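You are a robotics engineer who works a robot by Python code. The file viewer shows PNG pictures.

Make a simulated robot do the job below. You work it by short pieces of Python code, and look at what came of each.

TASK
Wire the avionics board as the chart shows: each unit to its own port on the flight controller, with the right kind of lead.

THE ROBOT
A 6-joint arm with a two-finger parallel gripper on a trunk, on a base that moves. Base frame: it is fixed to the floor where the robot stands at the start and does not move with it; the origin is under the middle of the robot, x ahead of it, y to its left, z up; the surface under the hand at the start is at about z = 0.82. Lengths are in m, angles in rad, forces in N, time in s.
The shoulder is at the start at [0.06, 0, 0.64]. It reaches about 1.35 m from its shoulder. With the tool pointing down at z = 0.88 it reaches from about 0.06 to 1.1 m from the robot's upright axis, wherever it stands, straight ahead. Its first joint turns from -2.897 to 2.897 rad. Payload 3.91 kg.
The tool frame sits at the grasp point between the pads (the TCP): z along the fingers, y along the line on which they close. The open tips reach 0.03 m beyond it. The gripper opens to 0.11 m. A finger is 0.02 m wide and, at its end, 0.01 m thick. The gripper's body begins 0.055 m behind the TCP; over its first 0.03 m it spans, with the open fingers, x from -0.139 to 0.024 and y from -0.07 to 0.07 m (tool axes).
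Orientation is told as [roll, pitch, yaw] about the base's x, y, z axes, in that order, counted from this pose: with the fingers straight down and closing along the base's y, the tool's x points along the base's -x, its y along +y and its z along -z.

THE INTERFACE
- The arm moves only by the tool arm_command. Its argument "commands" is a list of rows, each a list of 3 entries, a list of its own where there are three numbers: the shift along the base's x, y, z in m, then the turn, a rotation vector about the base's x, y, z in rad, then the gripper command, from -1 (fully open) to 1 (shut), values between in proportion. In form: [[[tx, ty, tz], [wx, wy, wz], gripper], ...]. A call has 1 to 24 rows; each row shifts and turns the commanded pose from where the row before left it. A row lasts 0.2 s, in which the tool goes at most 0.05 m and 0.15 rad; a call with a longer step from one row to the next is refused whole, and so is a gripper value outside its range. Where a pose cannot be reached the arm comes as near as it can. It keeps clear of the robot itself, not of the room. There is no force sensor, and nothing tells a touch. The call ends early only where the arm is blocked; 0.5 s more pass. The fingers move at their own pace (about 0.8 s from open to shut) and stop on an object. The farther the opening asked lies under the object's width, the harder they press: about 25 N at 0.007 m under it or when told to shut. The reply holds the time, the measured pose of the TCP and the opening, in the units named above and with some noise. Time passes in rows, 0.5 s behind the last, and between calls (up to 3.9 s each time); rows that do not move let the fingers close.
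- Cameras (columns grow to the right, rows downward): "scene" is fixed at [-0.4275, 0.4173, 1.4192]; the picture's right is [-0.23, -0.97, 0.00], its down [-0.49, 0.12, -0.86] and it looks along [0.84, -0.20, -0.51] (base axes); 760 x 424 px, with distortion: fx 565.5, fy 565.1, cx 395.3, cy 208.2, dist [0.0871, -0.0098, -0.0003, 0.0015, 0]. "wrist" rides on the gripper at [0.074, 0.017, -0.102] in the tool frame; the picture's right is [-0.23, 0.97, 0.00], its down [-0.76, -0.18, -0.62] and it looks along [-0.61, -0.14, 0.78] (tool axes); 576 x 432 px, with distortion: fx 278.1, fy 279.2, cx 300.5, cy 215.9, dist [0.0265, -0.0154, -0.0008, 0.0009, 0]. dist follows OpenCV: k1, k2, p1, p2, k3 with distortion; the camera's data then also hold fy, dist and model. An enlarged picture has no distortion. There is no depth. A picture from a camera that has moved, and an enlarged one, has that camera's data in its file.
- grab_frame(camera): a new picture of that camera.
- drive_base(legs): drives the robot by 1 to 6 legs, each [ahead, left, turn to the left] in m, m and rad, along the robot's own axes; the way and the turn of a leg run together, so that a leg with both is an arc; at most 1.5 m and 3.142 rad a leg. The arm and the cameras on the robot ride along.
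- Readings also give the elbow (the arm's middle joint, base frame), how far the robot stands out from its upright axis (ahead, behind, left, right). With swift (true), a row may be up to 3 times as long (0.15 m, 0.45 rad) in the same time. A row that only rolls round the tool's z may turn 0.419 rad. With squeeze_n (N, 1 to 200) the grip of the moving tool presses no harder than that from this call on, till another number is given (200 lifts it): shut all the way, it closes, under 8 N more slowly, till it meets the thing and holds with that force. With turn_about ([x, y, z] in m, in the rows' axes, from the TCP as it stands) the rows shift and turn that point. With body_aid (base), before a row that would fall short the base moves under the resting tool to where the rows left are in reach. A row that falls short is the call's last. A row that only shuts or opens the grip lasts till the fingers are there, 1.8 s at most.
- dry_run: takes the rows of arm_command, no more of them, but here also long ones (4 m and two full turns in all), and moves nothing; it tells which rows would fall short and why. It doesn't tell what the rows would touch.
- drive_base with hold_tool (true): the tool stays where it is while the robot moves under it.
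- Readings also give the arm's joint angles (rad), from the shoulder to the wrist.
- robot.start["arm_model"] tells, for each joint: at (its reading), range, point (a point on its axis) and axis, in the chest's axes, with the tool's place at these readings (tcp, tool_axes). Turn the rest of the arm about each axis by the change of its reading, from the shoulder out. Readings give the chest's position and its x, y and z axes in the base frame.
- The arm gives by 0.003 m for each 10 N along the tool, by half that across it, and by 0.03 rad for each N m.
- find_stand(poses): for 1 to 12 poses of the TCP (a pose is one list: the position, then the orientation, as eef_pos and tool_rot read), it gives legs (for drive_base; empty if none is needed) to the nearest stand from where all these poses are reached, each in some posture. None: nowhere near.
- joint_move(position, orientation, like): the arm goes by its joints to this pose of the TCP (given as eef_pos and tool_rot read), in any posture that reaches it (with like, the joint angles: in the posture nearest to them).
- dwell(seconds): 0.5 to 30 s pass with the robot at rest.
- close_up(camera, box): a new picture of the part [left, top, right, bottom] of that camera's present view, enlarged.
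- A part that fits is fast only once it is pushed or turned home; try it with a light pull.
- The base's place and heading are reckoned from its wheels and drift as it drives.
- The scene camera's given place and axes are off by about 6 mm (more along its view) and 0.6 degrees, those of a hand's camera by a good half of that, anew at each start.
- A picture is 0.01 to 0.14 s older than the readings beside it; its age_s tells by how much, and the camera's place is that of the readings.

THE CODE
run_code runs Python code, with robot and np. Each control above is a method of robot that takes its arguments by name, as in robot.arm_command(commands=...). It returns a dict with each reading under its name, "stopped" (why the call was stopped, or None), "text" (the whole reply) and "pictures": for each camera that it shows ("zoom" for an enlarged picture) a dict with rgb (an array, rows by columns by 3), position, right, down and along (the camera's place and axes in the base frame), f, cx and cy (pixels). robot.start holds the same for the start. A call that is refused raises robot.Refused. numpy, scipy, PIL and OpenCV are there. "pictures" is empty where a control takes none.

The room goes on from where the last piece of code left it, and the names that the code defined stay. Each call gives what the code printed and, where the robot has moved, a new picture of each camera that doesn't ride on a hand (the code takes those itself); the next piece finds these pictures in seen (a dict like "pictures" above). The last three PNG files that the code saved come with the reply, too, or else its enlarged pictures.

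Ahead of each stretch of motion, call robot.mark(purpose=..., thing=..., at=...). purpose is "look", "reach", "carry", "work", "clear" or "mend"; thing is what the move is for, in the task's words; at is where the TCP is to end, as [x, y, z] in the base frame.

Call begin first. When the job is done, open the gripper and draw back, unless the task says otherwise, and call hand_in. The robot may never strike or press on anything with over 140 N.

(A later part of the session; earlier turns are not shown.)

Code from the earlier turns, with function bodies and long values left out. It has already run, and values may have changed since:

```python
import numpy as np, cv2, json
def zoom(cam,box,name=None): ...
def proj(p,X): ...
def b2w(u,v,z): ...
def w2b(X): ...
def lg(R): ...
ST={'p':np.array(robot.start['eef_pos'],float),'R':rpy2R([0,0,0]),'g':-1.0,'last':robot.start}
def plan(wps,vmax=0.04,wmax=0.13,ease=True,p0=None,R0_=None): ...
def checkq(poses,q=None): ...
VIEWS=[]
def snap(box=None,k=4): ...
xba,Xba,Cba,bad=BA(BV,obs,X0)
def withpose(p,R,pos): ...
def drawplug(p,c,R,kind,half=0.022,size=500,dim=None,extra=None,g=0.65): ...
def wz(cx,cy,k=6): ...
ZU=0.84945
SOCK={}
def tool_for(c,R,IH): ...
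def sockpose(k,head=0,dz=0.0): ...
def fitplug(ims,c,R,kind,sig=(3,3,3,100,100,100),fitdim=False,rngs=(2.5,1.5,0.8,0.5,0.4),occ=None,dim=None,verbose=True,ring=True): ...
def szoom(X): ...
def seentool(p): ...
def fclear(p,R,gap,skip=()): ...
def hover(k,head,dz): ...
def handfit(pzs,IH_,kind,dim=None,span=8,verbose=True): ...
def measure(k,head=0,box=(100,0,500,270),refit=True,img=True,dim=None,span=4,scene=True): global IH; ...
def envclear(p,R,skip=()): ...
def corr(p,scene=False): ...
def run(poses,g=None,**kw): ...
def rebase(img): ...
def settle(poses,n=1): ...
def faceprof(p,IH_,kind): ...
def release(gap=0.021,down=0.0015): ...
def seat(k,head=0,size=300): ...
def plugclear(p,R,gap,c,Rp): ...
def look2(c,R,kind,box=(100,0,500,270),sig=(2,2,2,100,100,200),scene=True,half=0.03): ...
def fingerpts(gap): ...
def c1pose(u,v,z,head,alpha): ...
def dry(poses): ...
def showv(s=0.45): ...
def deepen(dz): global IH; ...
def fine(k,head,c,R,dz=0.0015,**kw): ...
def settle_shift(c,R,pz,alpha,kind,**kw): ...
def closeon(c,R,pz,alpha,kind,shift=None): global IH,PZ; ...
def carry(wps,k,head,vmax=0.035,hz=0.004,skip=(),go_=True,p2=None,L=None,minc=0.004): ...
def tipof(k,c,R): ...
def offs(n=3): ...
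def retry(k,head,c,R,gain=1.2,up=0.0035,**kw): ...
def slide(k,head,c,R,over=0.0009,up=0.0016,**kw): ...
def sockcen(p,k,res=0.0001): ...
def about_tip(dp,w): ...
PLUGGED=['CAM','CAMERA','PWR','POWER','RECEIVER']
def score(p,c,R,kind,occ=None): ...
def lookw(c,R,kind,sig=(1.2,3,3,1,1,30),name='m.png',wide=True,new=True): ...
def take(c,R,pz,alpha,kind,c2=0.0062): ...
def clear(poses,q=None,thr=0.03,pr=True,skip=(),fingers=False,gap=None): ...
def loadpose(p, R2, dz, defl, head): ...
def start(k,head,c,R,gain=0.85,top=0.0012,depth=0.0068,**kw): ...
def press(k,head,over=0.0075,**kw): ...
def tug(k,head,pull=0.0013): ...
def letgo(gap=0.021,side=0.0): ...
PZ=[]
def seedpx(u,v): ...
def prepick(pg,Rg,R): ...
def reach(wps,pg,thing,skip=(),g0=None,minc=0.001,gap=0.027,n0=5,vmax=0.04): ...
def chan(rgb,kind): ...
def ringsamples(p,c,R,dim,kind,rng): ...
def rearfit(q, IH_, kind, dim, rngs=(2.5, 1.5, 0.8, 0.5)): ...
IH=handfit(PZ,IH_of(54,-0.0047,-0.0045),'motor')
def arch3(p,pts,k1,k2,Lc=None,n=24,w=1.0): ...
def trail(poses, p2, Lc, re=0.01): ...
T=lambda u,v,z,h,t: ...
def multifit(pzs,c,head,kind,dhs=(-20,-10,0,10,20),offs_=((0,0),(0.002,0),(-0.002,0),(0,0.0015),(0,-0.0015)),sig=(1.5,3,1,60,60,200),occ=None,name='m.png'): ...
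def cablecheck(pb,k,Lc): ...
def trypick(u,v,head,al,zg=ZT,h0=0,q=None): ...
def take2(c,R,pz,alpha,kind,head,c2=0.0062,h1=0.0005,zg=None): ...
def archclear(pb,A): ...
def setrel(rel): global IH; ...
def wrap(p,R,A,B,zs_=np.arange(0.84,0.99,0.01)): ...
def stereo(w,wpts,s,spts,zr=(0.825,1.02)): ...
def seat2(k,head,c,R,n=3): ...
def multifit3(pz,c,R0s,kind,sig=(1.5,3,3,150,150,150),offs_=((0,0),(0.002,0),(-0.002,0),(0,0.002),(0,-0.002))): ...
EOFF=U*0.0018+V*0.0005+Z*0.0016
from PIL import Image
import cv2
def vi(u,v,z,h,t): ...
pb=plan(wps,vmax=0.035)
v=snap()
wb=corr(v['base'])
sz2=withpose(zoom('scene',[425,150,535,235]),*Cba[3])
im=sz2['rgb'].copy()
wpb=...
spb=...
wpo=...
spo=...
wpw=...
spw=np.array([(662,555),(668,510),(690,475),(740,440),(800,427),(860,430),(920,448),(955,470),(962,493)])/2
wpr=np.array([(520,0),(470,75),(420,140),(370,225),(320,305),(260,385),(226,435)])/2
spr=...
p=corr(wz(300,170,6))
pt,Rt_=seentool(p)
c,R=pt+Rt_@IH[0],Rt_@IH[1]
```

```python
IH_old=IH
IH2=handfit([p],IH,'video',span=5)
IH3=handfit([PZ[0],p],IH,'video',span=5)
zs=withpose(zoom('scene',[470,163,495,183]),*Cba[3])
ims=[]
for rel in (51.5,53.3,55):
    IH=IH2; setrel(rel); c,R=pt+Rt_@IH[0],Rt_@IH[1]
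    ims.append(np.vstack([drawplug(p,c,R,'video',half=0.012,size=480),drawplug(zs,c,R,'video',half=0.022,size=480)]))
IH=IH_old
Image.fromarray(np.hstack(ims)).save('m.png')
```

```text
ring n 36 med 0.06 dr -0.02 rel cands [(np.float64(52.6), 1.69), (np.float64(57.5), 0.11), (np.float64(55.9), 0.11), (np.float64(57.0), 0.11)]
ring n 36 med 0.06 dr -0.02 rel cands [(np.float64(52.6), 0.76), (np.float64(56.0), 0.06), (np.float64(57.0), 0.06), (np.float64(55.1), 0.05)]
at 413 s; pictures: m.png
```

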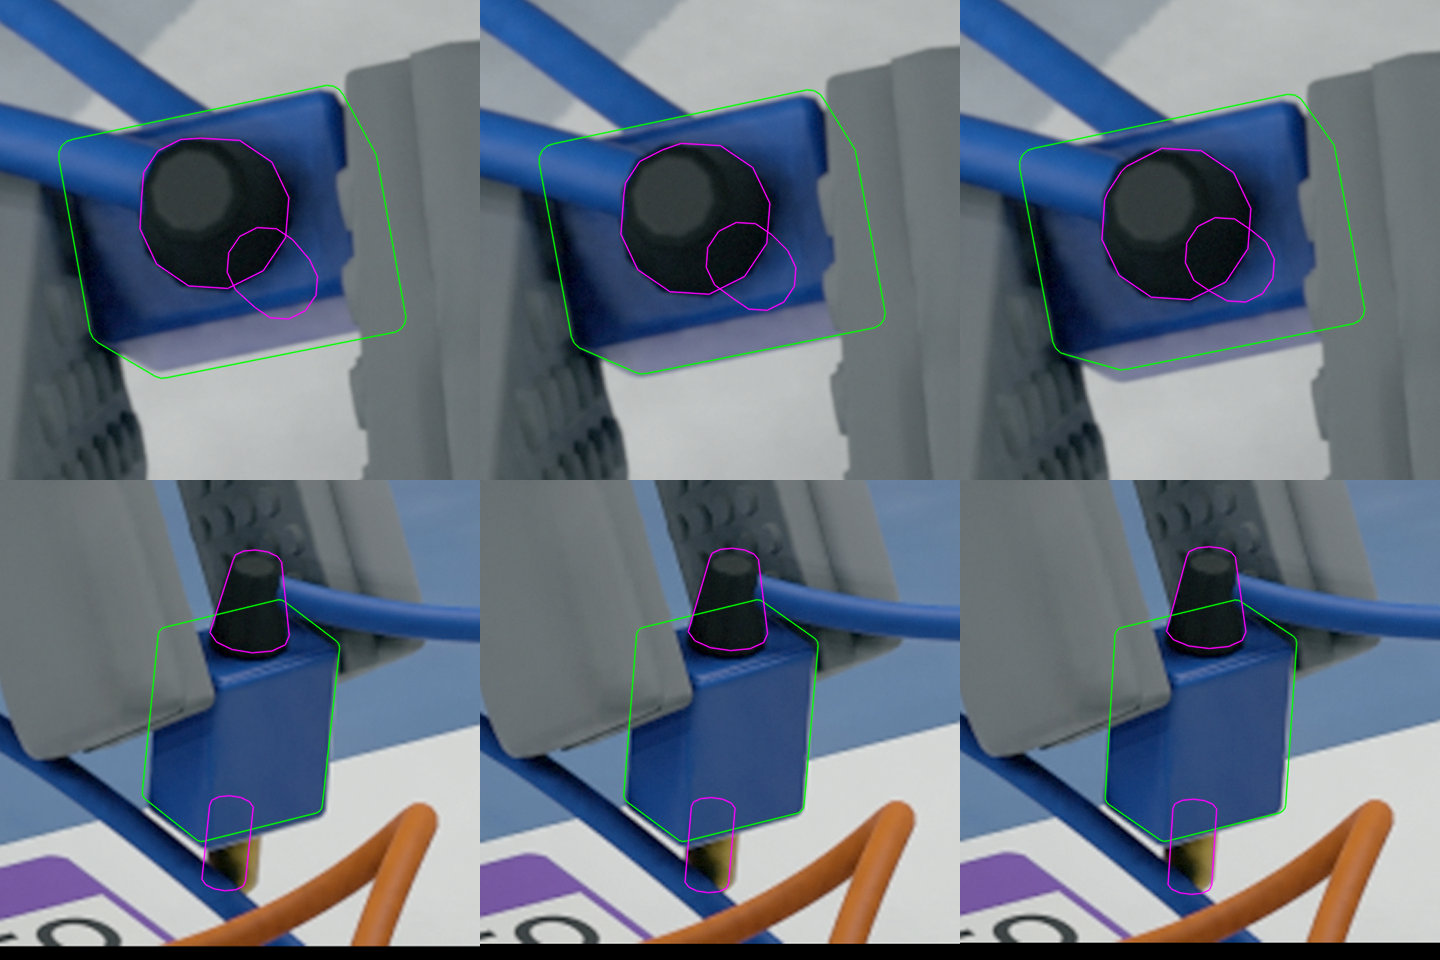

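```python
IH=IH2; PZ=[p]; tl=-(90-52.6)
def vj(u,v,z): 
    p_,R_=vi(u,v,z,0,tl); return p_-EOFF,R_
wps=[(*vj(65,80,902),0.015),(*vj(49,72,896),0.018),(*vj(35,63,876),0.018),(*vj(31.8,50,870),0.015),(*hover('VTX',0,0.004),0.012)]
pb=plan(wps,vmax=0.02); qs,m=checkq(pb); print(len(pb),np.round(m,2)); res=clear(pb,fingers=True)
for p_,R_ in pb: print(np.round(w2b(p_+EOFF+R_@IH[0])*1e3,1))
print(envclear(*tool_for(*sockpose('VTX',0),IH)), fclear(*tool_for(*sockpose('VTX',0),IH),0.0128))
print(np.degrees(np.linalg.norm(lg(hover('VTX',0,0.004)[1]@vj(1,1,1)[1].T))))
Image.fromarray(np.zeros((8,8,3),np.uint8)).save('a.png')
```

```text
8 [2.37 1.66 0.82 2.7  0.09 2.76]
clear: fingers/plug_GPS 3@7, fingers/plug_TEL 6@7, fingers/FC 13@7, copper/VIDEO 17@7, copper/plug_VIDEO 17@7, copper/board 18@7 | q [-0.49  0.19  0.    1.75  0.16  1.83  0.25]
[ 66.1  80.6 901.6]
[ 51.5  73.4 897.5]
[ 40.1  68.1 885.9]
[ 34.2  59.8 873.6]
[ 31.2  47.2 870. ]
[ 30.3  35.7 870. ]
[ 30.9  24.2 870. ]
[ 31.5  19.  870. ]
copper/board 8, copper/VIDEO 9 FC 3.0 plug_TEL 4.1 plug_GPS 4.8
0.17751391340819447
at 413 s; pictures: a.png
```

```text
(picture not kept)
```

```python
wps=[(*vj(65,80,902),0.014),(*vj(49,72,896),0.016),(*vj(35.5,63,876),0.016),(*vj(32.2,50,870),0.013),(*vj(31.9,40,870),0.012),(*vj(31.8,30,870),0.012),(*hover('VTX',0,0.004),0.010)]
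pb=plan(wps,vmax=0.02); res=clear(pb,fingers=True)
for p_,R_ in pb: print(np.round(w2b(p_+EOFF+R_@IH[0])*1e3,1),end=' ')
robot.mark(purpose='carry',thing='blue video lead plug to VTX',at=[float(x) for x in hover('VTX',0,-0.0075)[0]])
run(settle(pb,2))
c,R=measure('VTX',0,refit=False)
Image.fromarray(cv2.resize(VIEWS[-1]['base']['rgb'],(1152,864),interpolation=cv2.INTER_LANCZOS4)).save('a.png')
sz2=withpose(zoom('scene',[425,150,535,235]),*Cba[3]); Image.fromarray(sz2['rgb']).resize((1520,844),Image.LANCZOS).save('b.png')
```

```text
clear: fingers/plug_GPS 3@8, fingers/plug_TEL 6@7, fingers/FC 13@8, copper/VIDEO 17@8, copper/plug_VIDEO 17@8, copper/board 18@8 | q [-0.49  0.19  0.    1.75  0.16  1.83  0.25]
[ 66.7  80.9 901. ] [ 54.2  74.8 898.9] [ 43.6  69.4 890.4] [ 36.4  65.  878.3] [ 33.5  55.2 871.2] [ 31.8  44.  870. ] [ 31.8  32.9 870. ] [ 31.6  23.2 870. ] [ 31.5  19.  870. ] t 415.5 b [ 30.9  37.5 894.9] dp [-1.3 -1.1  2.7] dR [-0.003 -0.003 -0.006] gap 0.0127 q [-0.49  0.18  0.    1.75  0.16  1.83  0.26] stopped None
loc n 58 med 0.041 inl 0.93 dx [ 0.03 -1.05  0.61  0.01 -0.67  3.56] sd [0.11 0.11 0.18 1.8  2.1  0.65]
C1 in plug axes (mm) [-6.1  -0.34 -5.65] tilt 52.6 y-axis [-0.  1.  0.]
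tip-socket (u,v,z) mm [0.2  0.49 3.62] rot err mrad (u,v,z) [ 2. -5. -2.]
at 416 s; pictures: scene, m.png, a.png, b.png
```

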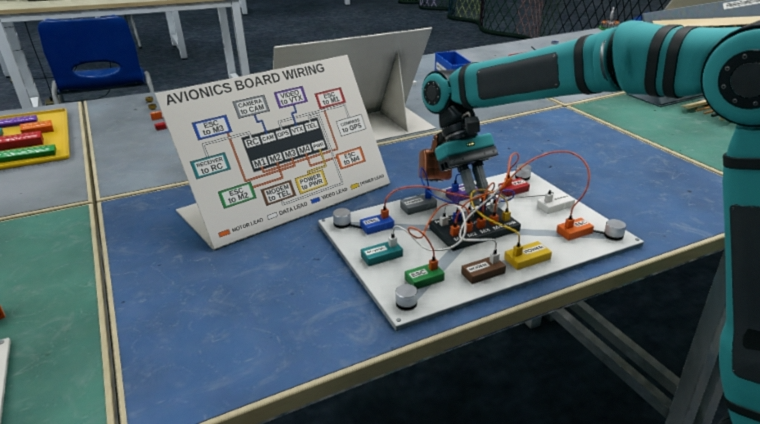

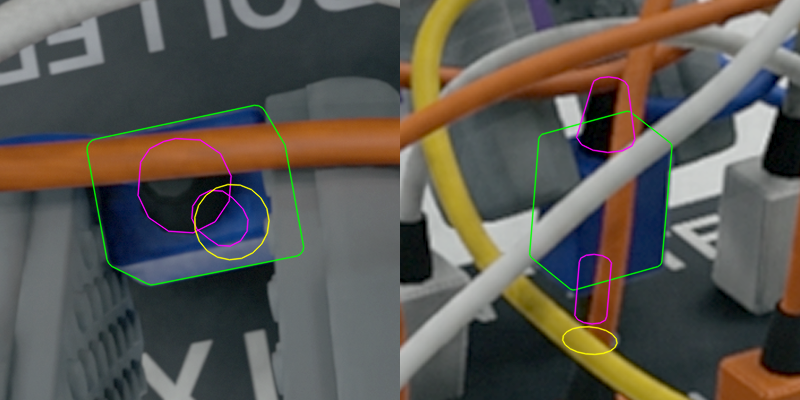

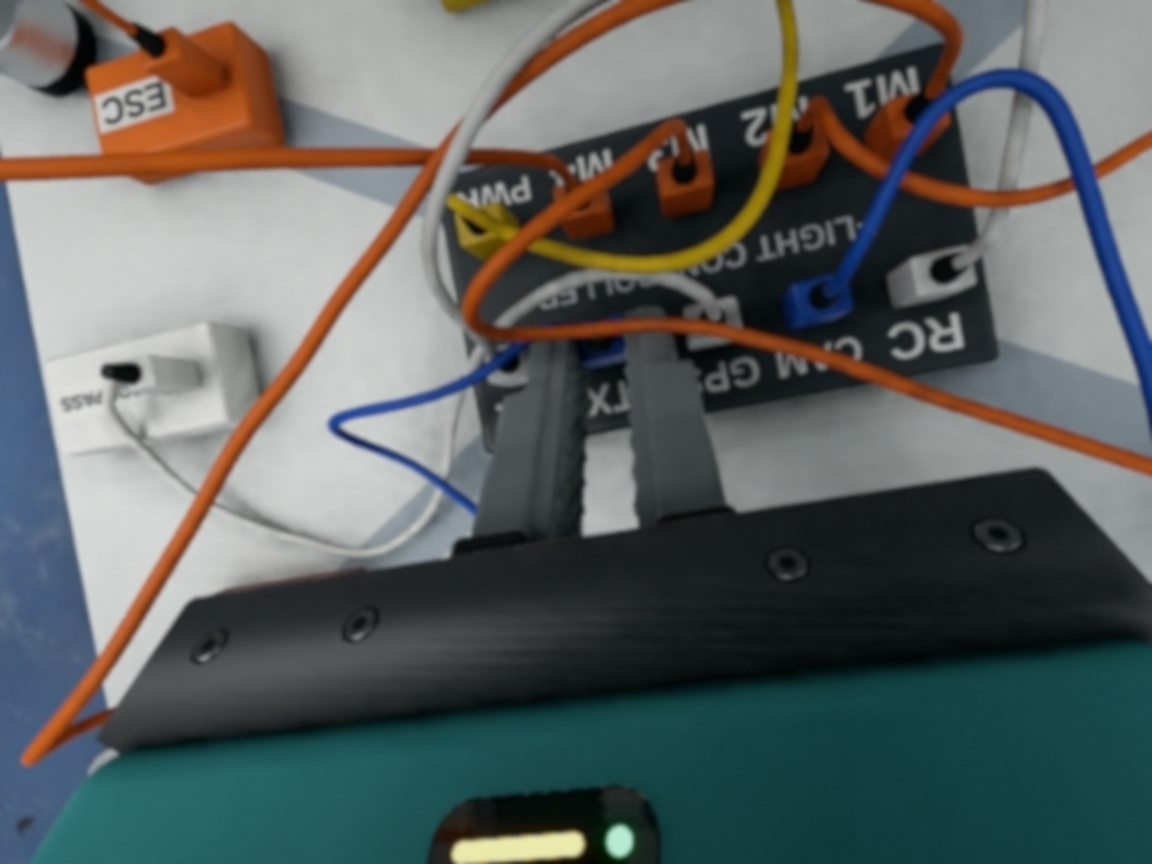

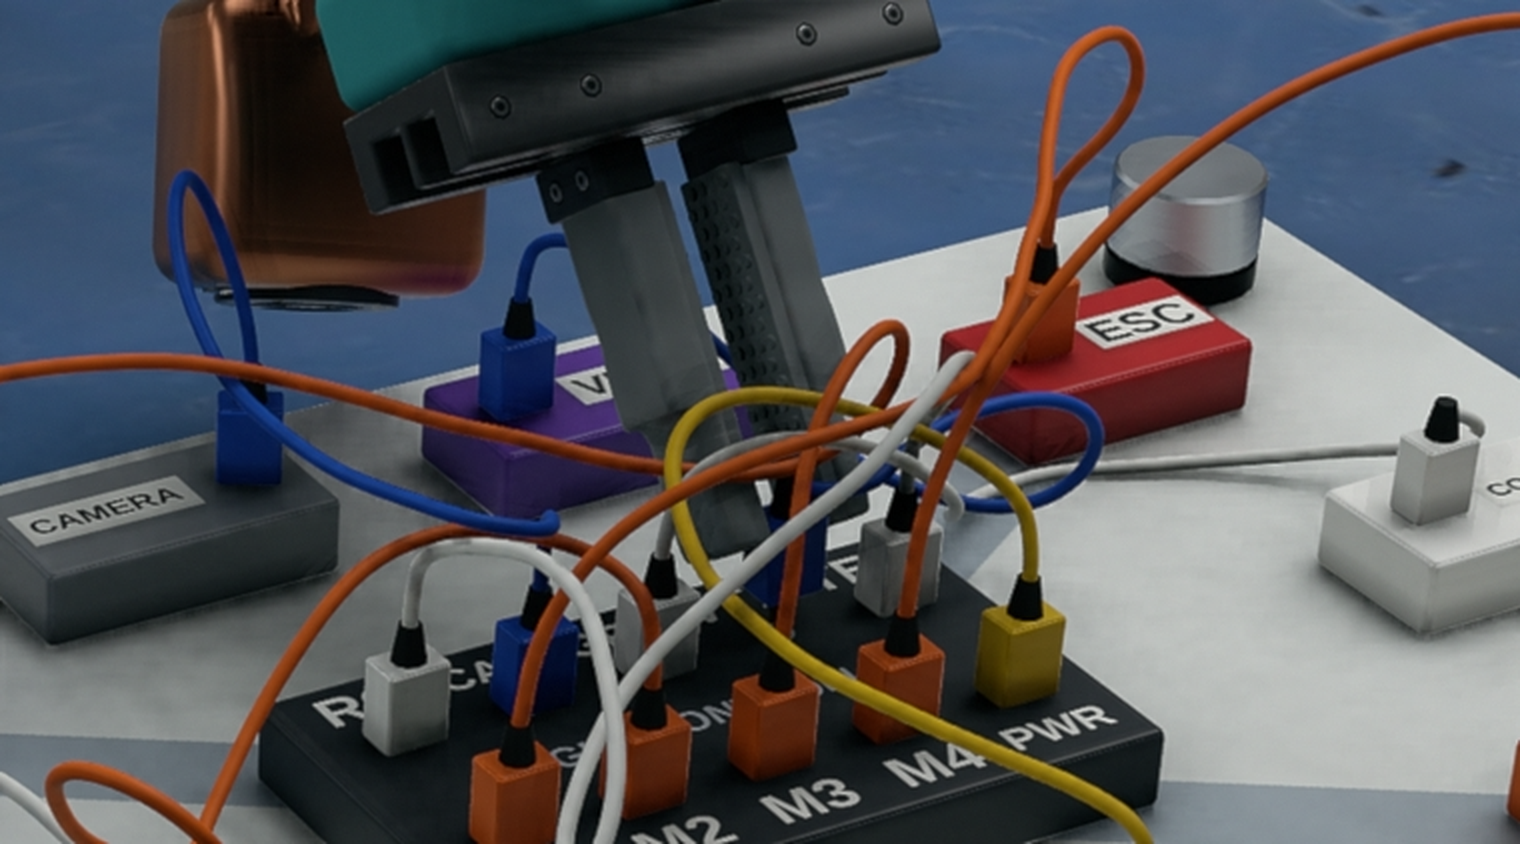

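```python
c,R=start('VTX',0,c,R,gain=0.9,refit=False)
print(tipof('VTX',c,R))
```

```text
t 416.9 b [ 31.8  37.1 887.6] dp [-0.1 -1.7  5.7] dR [-0.001 -0.004 -0.005] gap 0.0127 q [-0.49  0.18  0.    1.76  0.16  1.81  0.25] stopped None
loc n 61 med 0.044 inl 0.95 dx [ 0.02 -0.91  0.22  0.66 -0.07  4.36] sd [0.09 0.1  0.17 1.77 2.03 0.64]
C1 in plug axes (mm) [-6.1  -0.34 -5.65] tilt 52.6 y-axis [-0.  1. -0.]
tip-socket (u,v,z) mm [-0.71  0.13 -2.56] rot err mrad (u,v,z) [10.  3. -1.]
 off [1.25 1.7  5.44] [ 3.1 -2.1 -0.7]
[-0.71140852  0.13266797 -2.56373113]
at 417 s; pictures: scene, m.png
```

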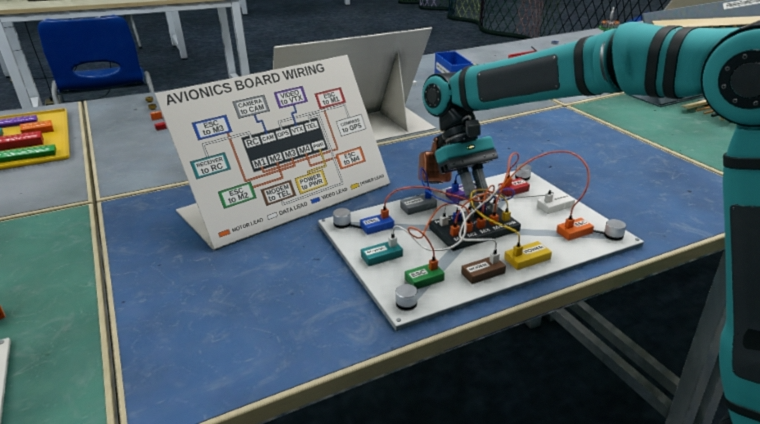

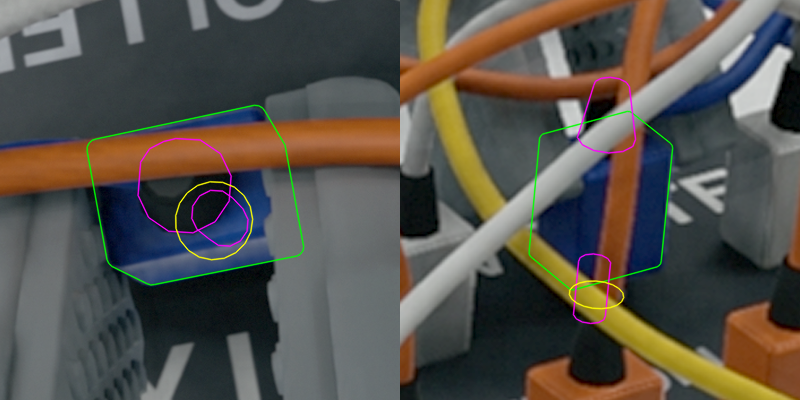

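```python
c,R=press('VTX',0,over=0.0085,refit=False)
print(tipof('VTX',c,R))
zs=withpose(zoom('scene',[465,192,500,217]),*Cba[3]); Image.fromarray(zs['rgb']).save('b.png')
```

```text
t 417.9 b [ 31.4  37.6 883.9] dp [ 1.3 -0.9 11. ] dR [ 0.001  0.006 -0.003] gap 0.0127 q [-0.49  0.19  0.    1.77  0.16  1.8   0.24] stopped None
loc n 62 med 0.046 inl 0.95 dx [ 0.47  0.28  1.39 -0.22 -0.48  2.82] sd [0.09 0.1  0.17 1.75 2.02 0.65]
C1 in plug axes (mm) [-6.1  -0.34 -5.65] tilt 52.6 y-axis [-0.  1.  0.]
tip-socket (u,v,z) mm [-0.46  0.08 -6.69] rot err mrad (u,v,z) [11.  7.  1.]
 off [ 1.53  2.41 10.67] [-5.9  1.8  1. ]
[-0.4618095   0.07943495 -6.68624852]
at 418 s; pictures: scene, m.png, b.png
```

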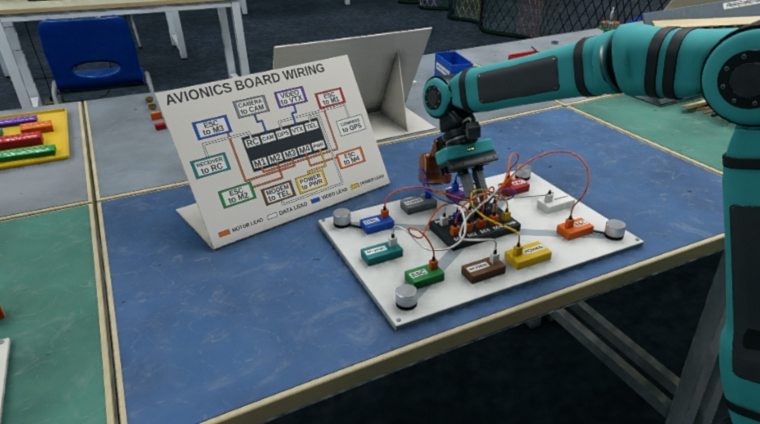

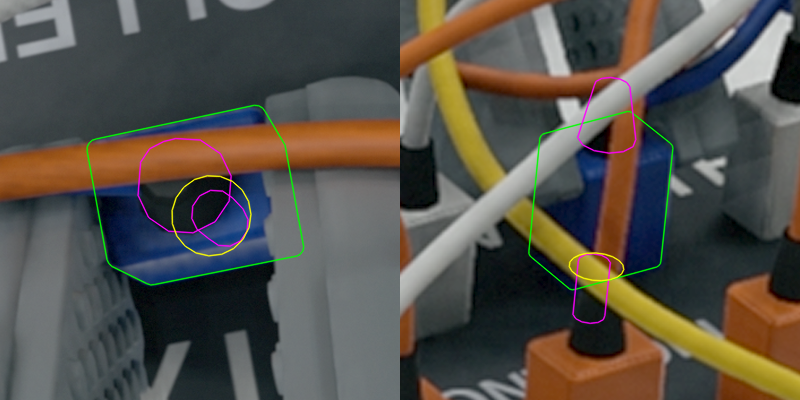

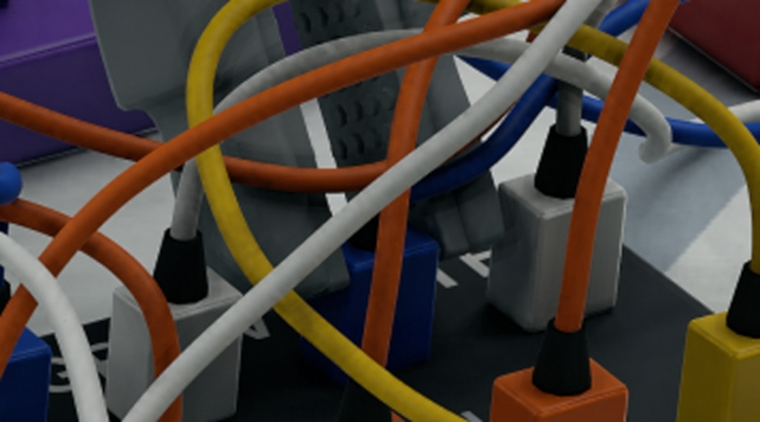

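```python
a=seat('VTX',0,500); b=seat('TEL',0,500); c_=seat('GPS',0,500)
Image.fromarray(np.hstack([a,b,c_])).save('a.png')
```

```text
VTX face height 0.07 [ 0.11 -0.  ]
TEL face height -0.02 [0.   0.01]
GPS face height 0.07 [-0.13  0.  ]
at 418 s; pictures: a.png
```

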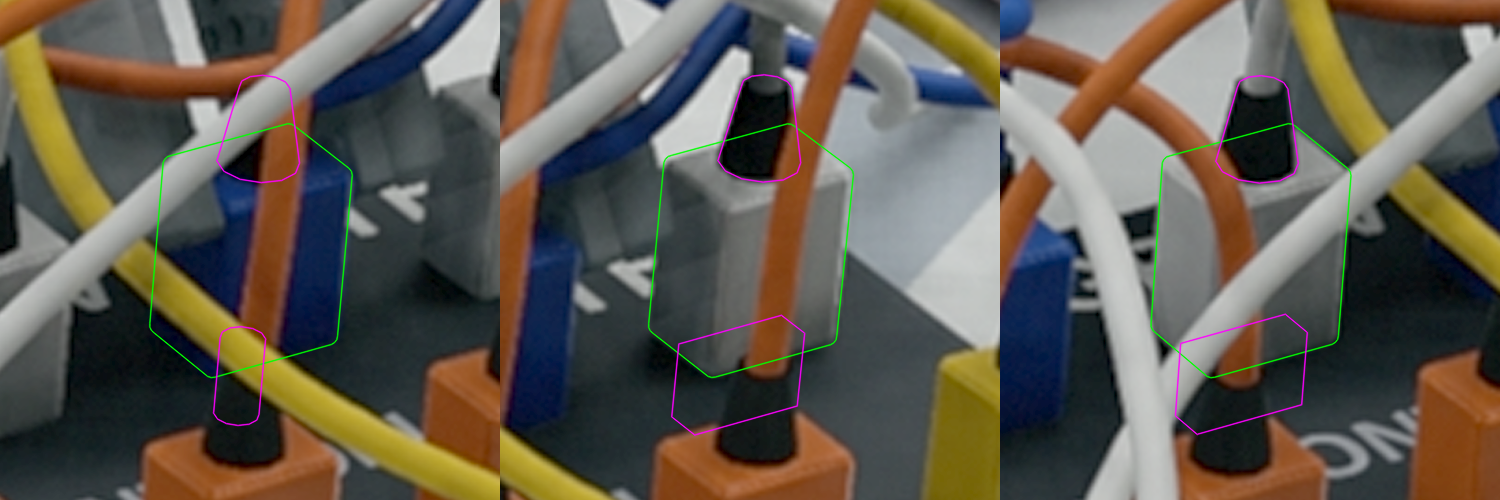

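```python
c,R=tug('VTX',0)
a=seat('VTX',0,500); Image.fromarray(a).save('a.png')
```

```text
t 418.8 b [ 31.3  38.  883.4] dp [-0.7 -1.3  0.3] dR [-0.    -0.006 -0.008] gap 0.013 q [-0.49  0.19  0.    1.77  0.16  1.81  0.25] stopped None
loc n 50 med 0.048 inl 0.94 dx [ 0.85 -0.57  0.81  0.43 -0.73  5.55] sd [0.09 0.11 0.19 2.04 2.4  0.78]
C1 in plug axes (mm) [-6.1  -0.34 -5.65] tilt 52.6 y-axis [-0.  1. -0.]
tip-socket (u,v,z) mm [-0.44 -0.05 -6.98] rot err mrad (u,v,z) [-2.  2. -3.]
rose -0.29
 off [ 1.5   0.67 -0.39] [ 2.9 -3.  -3.3]
VTX face height 0.22 [-0.04  0.  ]
at 419 s; pictures: scene, m.png, a.png
```

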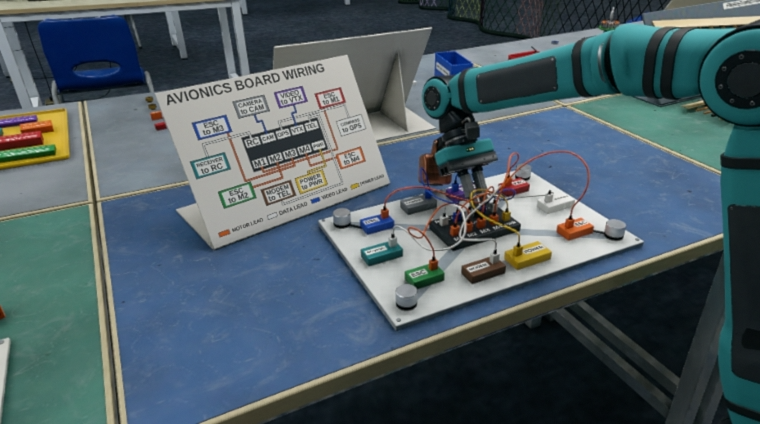

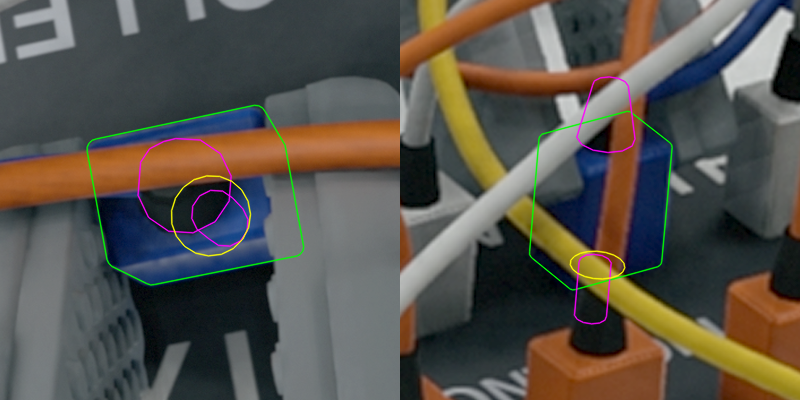

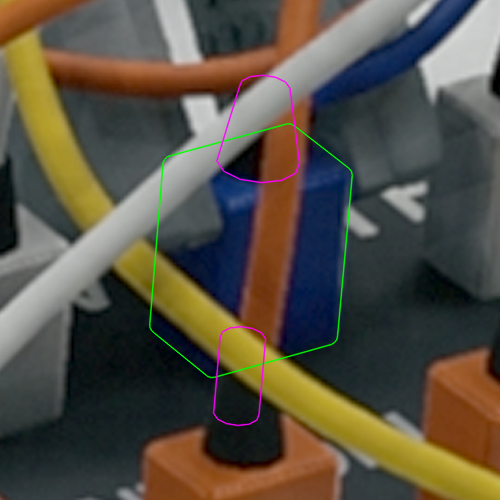

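```python
PLUGGED.append('VTX'); letgo(0.0175)
p0,R0=ST['p'],ST['R']
wps=[(p0-R0[:,2]*0.022,R0,0.012),(p0-R0[:,2]*0.06,R0,0.025),T(0.04,0.115,0.995,0,-27),T(0.06,0.13,1.08,5,-12)]
pw=plan(wps,vmax=0.04); qs,m=checkq(pw); print(len(pw),np.round(m,2)); res=clear(pw,fingers=True,skip=('plug_VTX',))
for p_,R_ in pw: print(np.round(w2b(p_)*1e3),end=' ')
Image.fromarray(seat('VTX',0,400)).save('a.png')
```

```text
t 419.6 b [ 30.5  36.9 884.8] dp [-1.6 -0.7  2.9] dR [ 0.001 -0.008 -0.005] gap 0.0182 q [-0.49  0.19  0.    1.77  0.16  1.81  0.25] stopped None
9 [2.38 1.63 0.82 2.7  0.09 2.76]
clear: fingers/plug_GPS 0@0, fingers/plug_TEL 3@0, fingers/FC 7@0, copper/board 13@0, copper/VIDEO 14@0, copper/plug_VIDEO 21@0 | q [-0.45  0.17  0.    1.37  0.03  1.81  0.13]
[ 30.  42. 887.] [ 30.  49. 896.] [ 30.  61. 910.] [ 30.  75. 929.] [ 35.  96. 960.] [ 40. 114. 992.] [  46.  124. 1028.] [  55.  130. 1064.] [  60.  130. 1080.] VTX face height 0.13 [-0.05  0.01]
at 420 s; pictures: scene, a.png
```

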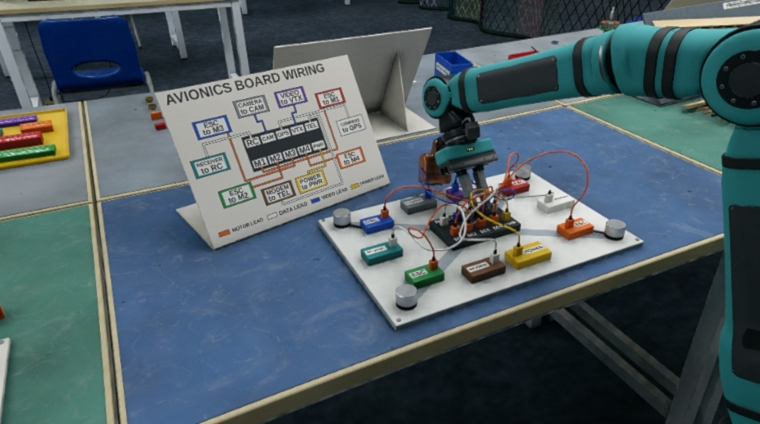

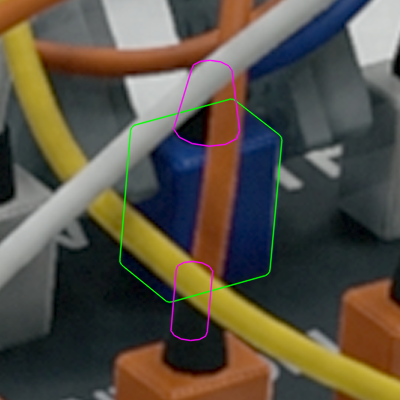

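```python
robot.mark(purpose='clear',thing='the wired board',at=[float(x) for x in pw[-1][0]])
g=[ST['g']]*5+[-1.0]*(len(pw)-5)
run(pw+[pw[-1]],g+[-1.0])
H180={'M1','M2','M3','M4','PWR','POWER','blue','green','MODEM'}
ims=[]
for k in SOCK:
    ims.append(seat(k,180 if k in H180 else (-28 if k=='CAMERA' else 0),300))
print(len(ims),sorted(set(SOCK)-set(PLUGGED)))
Image.fromarray(np.vstack([np.hstack(ims[i*5:i*5+5]) for i in range(4)])).save('a.png')
sz2=zoom('scene',[310,135,650,335]); Image.fromarray(sz2['rgb']).resize((1520,int(sz2['rgb'].shape[0]*2)),Image.LANCZOS).save('b.png')
w=robot.grab_frame(camera='wrist')['pictures']['wrist']; Image.fromarray(w['rgb']).resize((1152,864),Image.LANCZOS).save('c.png')
```

```text
t 421.8 b [  62.   127.8 1080.1] dp [-1.6 -2.4  0.1] dR [-0.227  0.603  0.229] gap 0.1096 q [-0.45  0.16  0.    1.38  0.02  1.8   0.13] stopped None
RC face height 0.13 [ 0.27 -0.01]
CAM face height 0.09 [0.43 0.  ]
GPS face height 0.06 [-0.02 -0.  ]
VTX face height 0.21 [-0.06  0.01]
TEL face height 0.06 [-0.05  0.  ]
M1 face height 0.12 [-0.14  0.02]
M2 face height 0.21 [-0.03  0.  ]
M3 face height 0.29 [ 0.36 -0.  ]
M4 face height 0.10 [ 0.38 -0.01]
PWR face height 0.52 [0.17 0.02]
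blue face height 0.01 [0.12 0.01]
CAMERA face height 0.24 [-0.05  0.04]
VIDEO face height 0.75 [-0.32  0.02]
red face height 0.49 [-0.53  0.03]
COMPASS face height 0.02 [0.25 0.  ]
orange face height -0.44 [ 0.45 -0.02]
POWER face height 1.55 [-0.95  0.05]
MODEM face height 0.24 [-0.5   0.04]
green face height 0.04 [-0.08  0.02]
RECEIVER face height -0.08 [ 0.38 -0.  ]
20 []
at 422 s; pictures: scene, a.png, b.png, c.png
```

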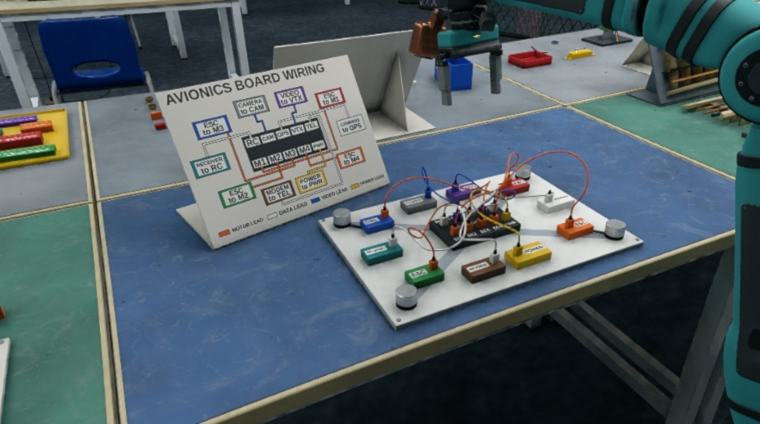

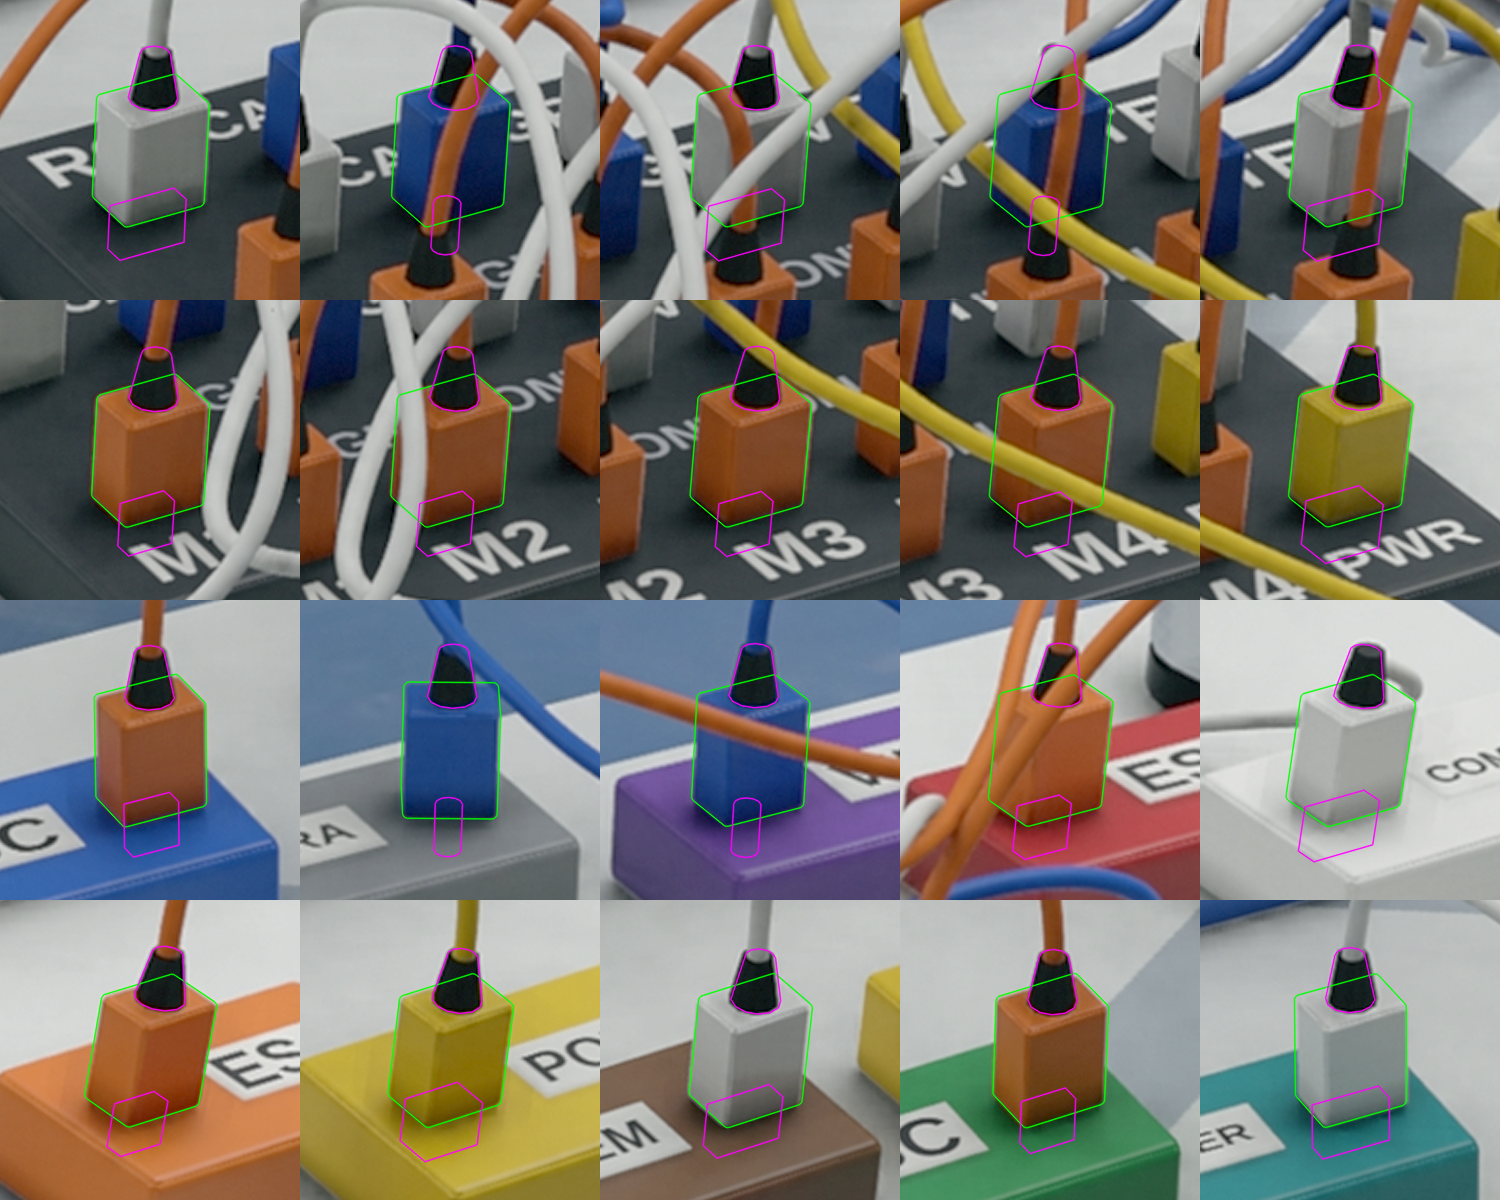

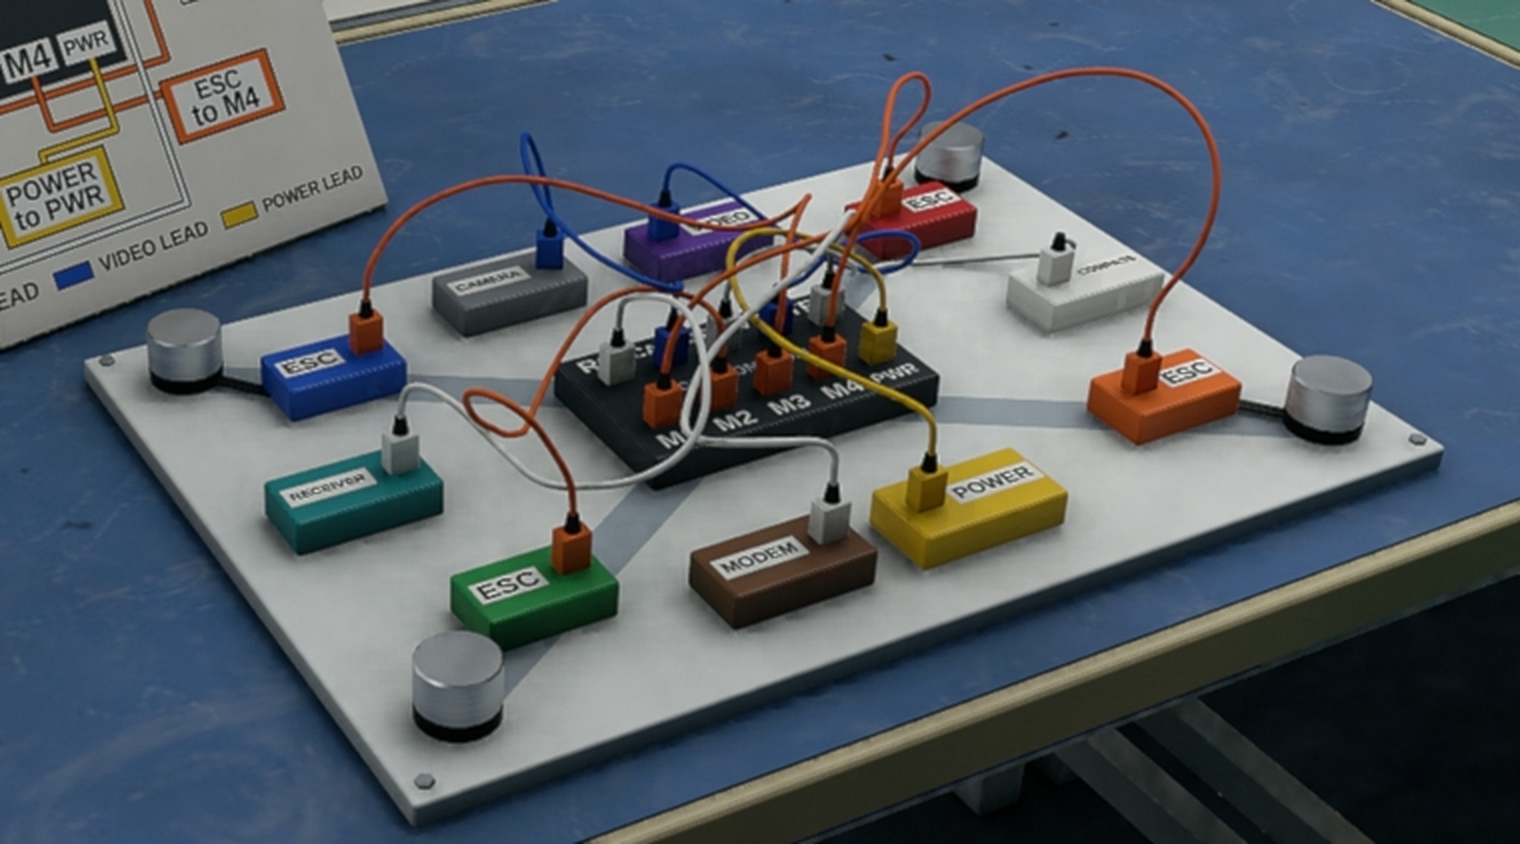

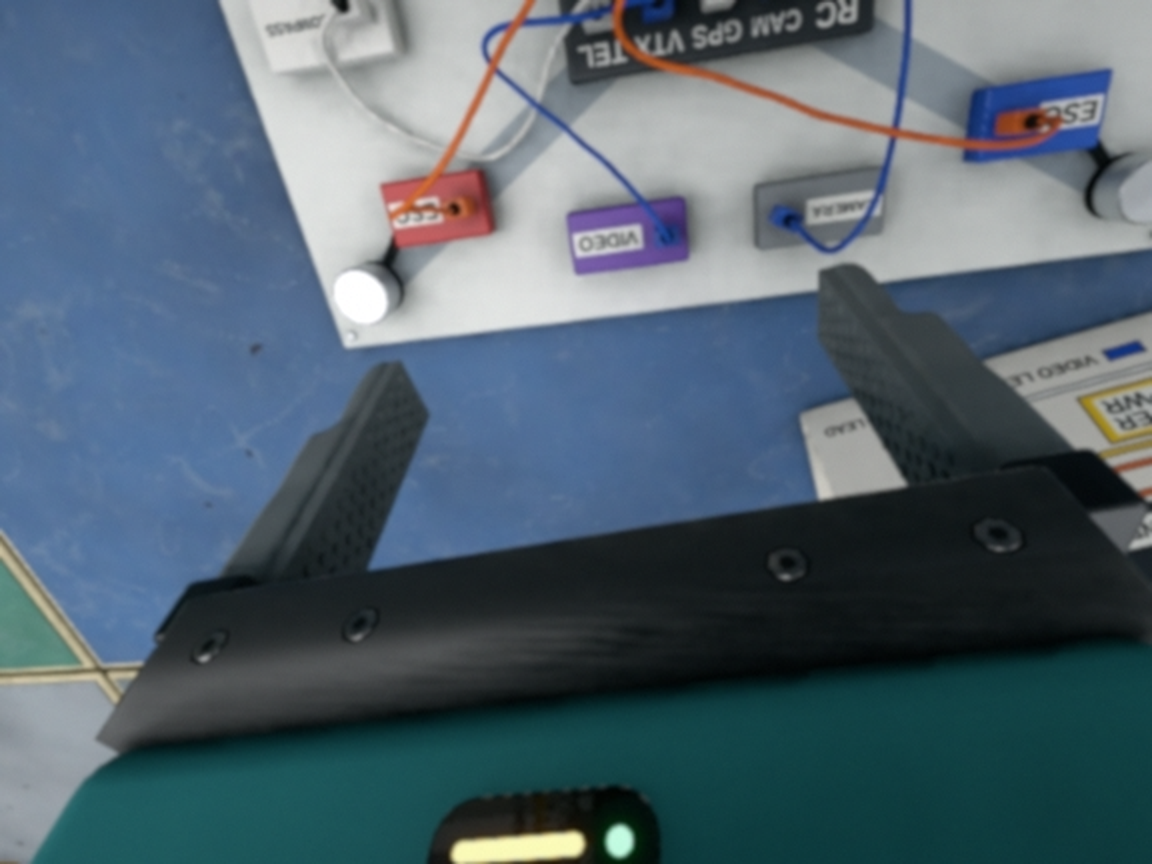

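```python
print(ST['last']['tool_rot'],ST['last']['eef_pos'], ST['last']['stopped'])
rows=[]
for k in ('POWER','VIDEO','red','PWR'):
    hd=180 if k in H180 else 0; kind=SOCK[k][2]; c,R=sockpose(k,hd); out=[]
    for i in range(4):
        zs=szoom(c); c2,R2,_=fitplug([zs],c,R,kind,sig=(2,0.3,0.2,1,1,1),rngs=(0.6,0.4),verbose=False,ring=False); out.append((c2[2]-ZU-0.009)*1e3)
    print(k,np.round(out,2))
    a=drawplug(zs,c,R,kind,half=0.019,size=380)
    uv=proj(zs,c)[0]; hh=0.019*zs['f']/np.linalg.norm(c-zs['position'])
    b=cv2.warpAffine(zs['rgb'],np.array([[190/hh,0,190-uv[0]*190/hh],[0,190/hh,190-uv[1]*190/hh]]),(380,380),flags=cv2.INTER_CUBIC)
    b=(255*(b/255.)**0.7).astype(np.uint8)
    rows.append(np.vstack([a,b]))
Image.fromarray(np.hstack(rows)).save('a.png')
```

```text
[-0.002, 0.201, 0.322] [0.5701, 0.0274, 1.0801] None
POWER [-0.28 -0.29 -0.27 -0.27]
VIDEO [-0.07 -0.03 -0.05 -0.03]
red [0.41 0.44 0.41 0.44]
PWR [0.55 0.55 0.55 0.55]
at 422 s; pictures: a.png
```

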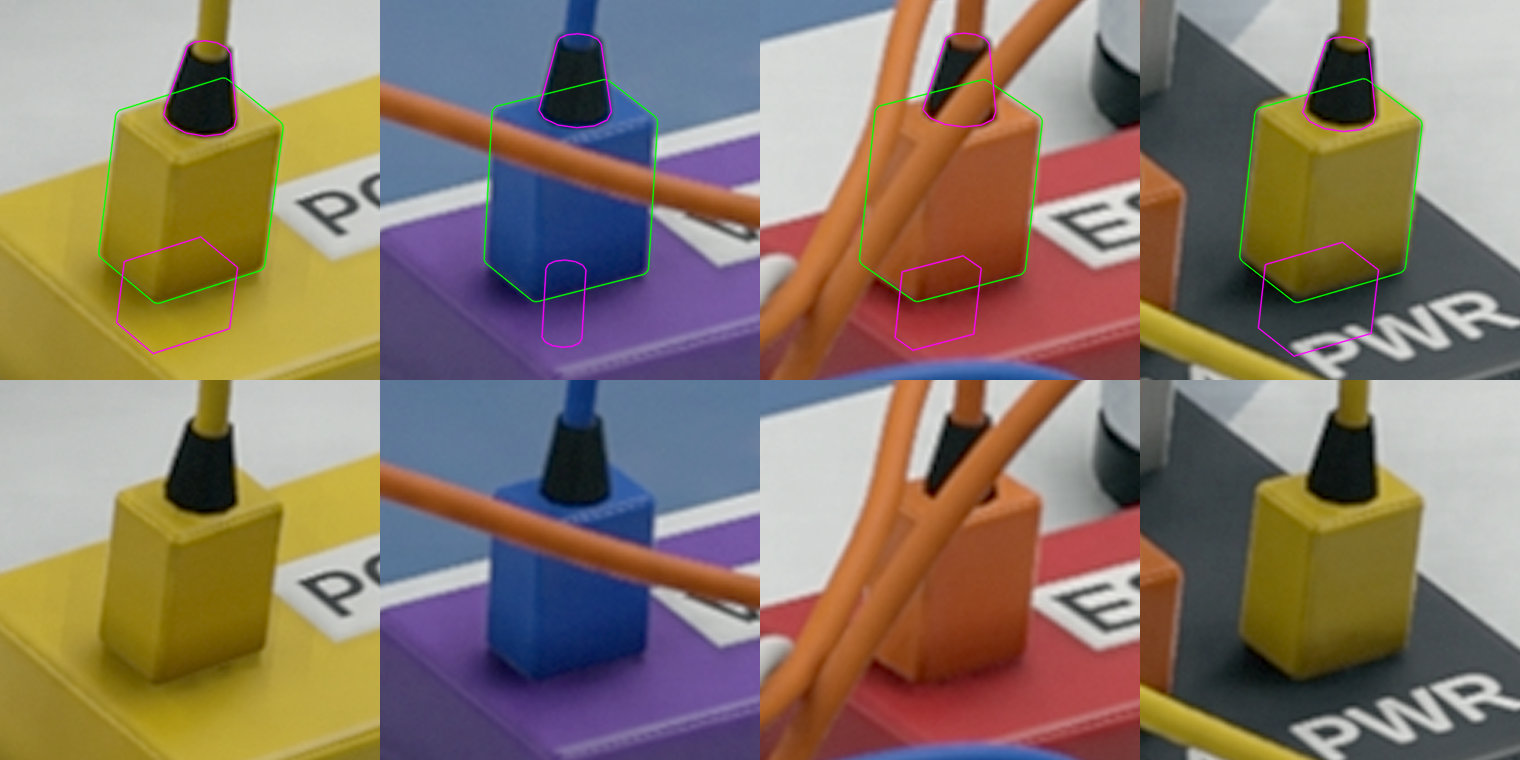

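```python
ims=[]
for idx in (-4,-3,-2):
    v=VIEWS[idx]
    if 'img' not in v: print(idx,'no img'); continue
    wi=withpose(v['img'],*v['L'])
    for k in ('PWR','M4','M3','TEL'):
        hd=180 if k in H180 else 0; kind=SOCK[k][2]; c,R=sockpose(k,hd); zs=szoom(c)
        try:
            c2,R2,_=fitplug([zs,wi],c,R,kind,sig=(2,1,1,10,10,10),rngs=(0.8,0.6,0.4),verbose=False,ring=False)
            print(idx,k,'face %.2f'%((c2[2]-ZU-0.009)*1e3),np.round(w2b(c2)[:2]*1e3-np.array(SOCK[k][:2])*1e3,2),np.round(np.degrees(lg(R2@R.T)),2))
            if idx==-4: ims.append(np.vstack([drawplug(wi,c2,R2,kind,half=0.016,size=380),drawplug(zs,c2,R2,kind,half=0.019,size=380)]))
        except Exception as e: print(k,e)
Image.fromarray(np.hstack(ims)).save('a.png')
```

```text
-4 PWR face 0.43 [0.19 0.14] [-0.06  0.38 -0.06]
-4 M4 face 0.13 [ 0.24 -0.08] [ 0.32 -0.06 -0.23]
-4 M3 face 0.23 [0.33 0.06] [-0.23 -0.06  0.14]
-4 TEL face 0.23 [-0.28 -0.02] [-0.25 -0.41  0.22]
-3 PWR face 0.44 [0.17 0.1 ] [-0.01  0.3   0.03]
-3 M4 face 0.10 [ 0.27 -0.05] [ 0.08  0.09 -0.16]
-3 M3 face 0.24 [0.32 0.06] [-0.29 -0.07  0.14]
-3 TEL face 0.23 [-0.27 -0.02] [-0.26 -0.41  0.14]
-2 PWR face 0.43 [0.18 0.11] [-0.02  0.31  0.08]
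-2 M4 face 0.10 [ 0.29 -0.04] [-0.03  0.03 -0.13]
-2 M3 face 0.25 [0.33 0.06] [-0.26 -0.03  0.11]
-2 TEL face 0.21 [-0.26  0.01] [-0.32 -0.32  0.1 ]
at 422 s; pictures: a.png
```

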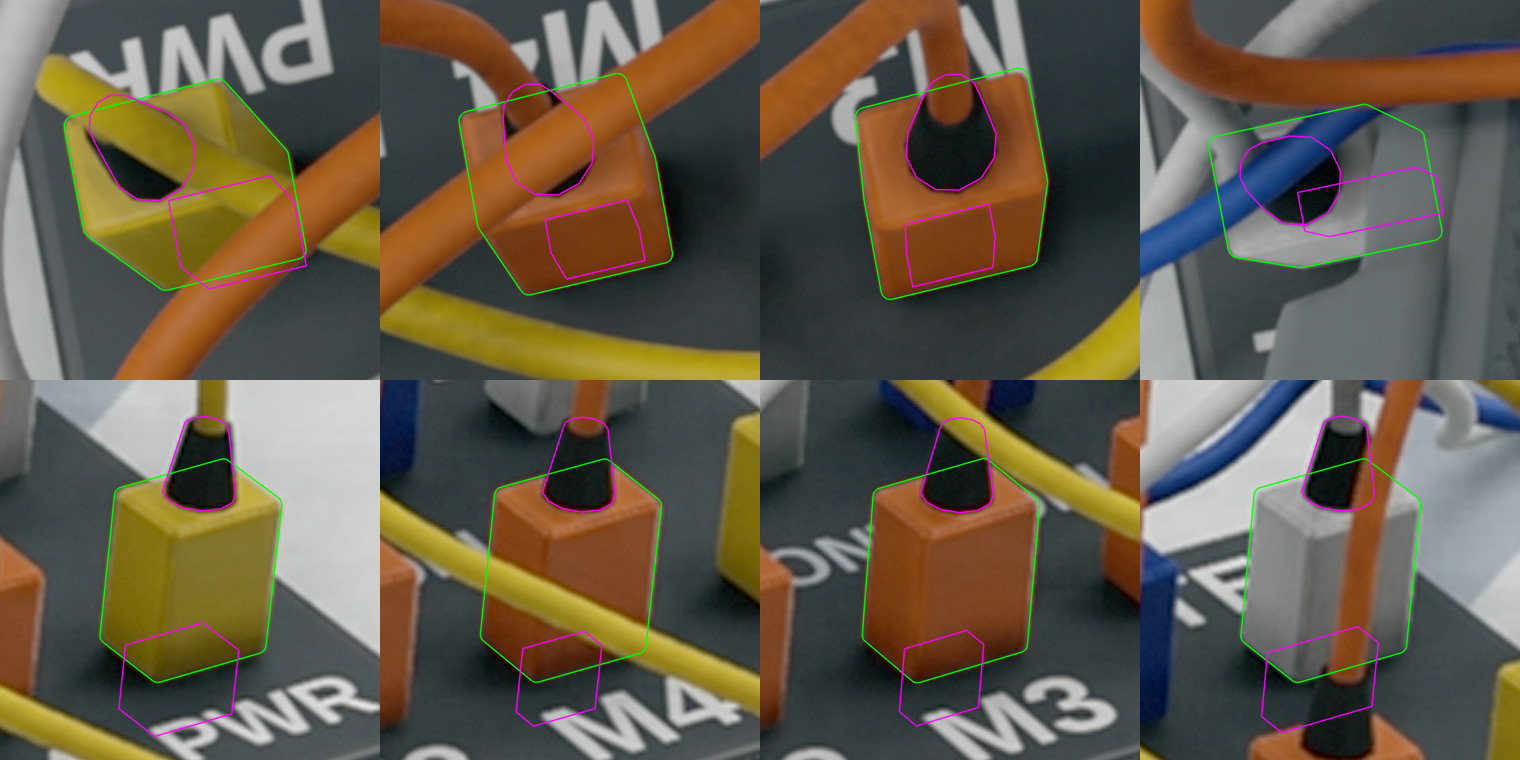

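```python
z=zoom('scene',[150,50,400,250]); Image.fromarray(z['rgb']).resize((1520,z['rgb'].shape[0]*2),Image.LANCZOS).save('a.png')
z=zoom('scene',[375,185,545,280]); Image.fromarray(z['rgb']).resize((1520,z['rgb'].shape[0]*2),Image.LANCZOS).save('b.png')
```

```text
at 422 s; pictures: a.png, b.png
```

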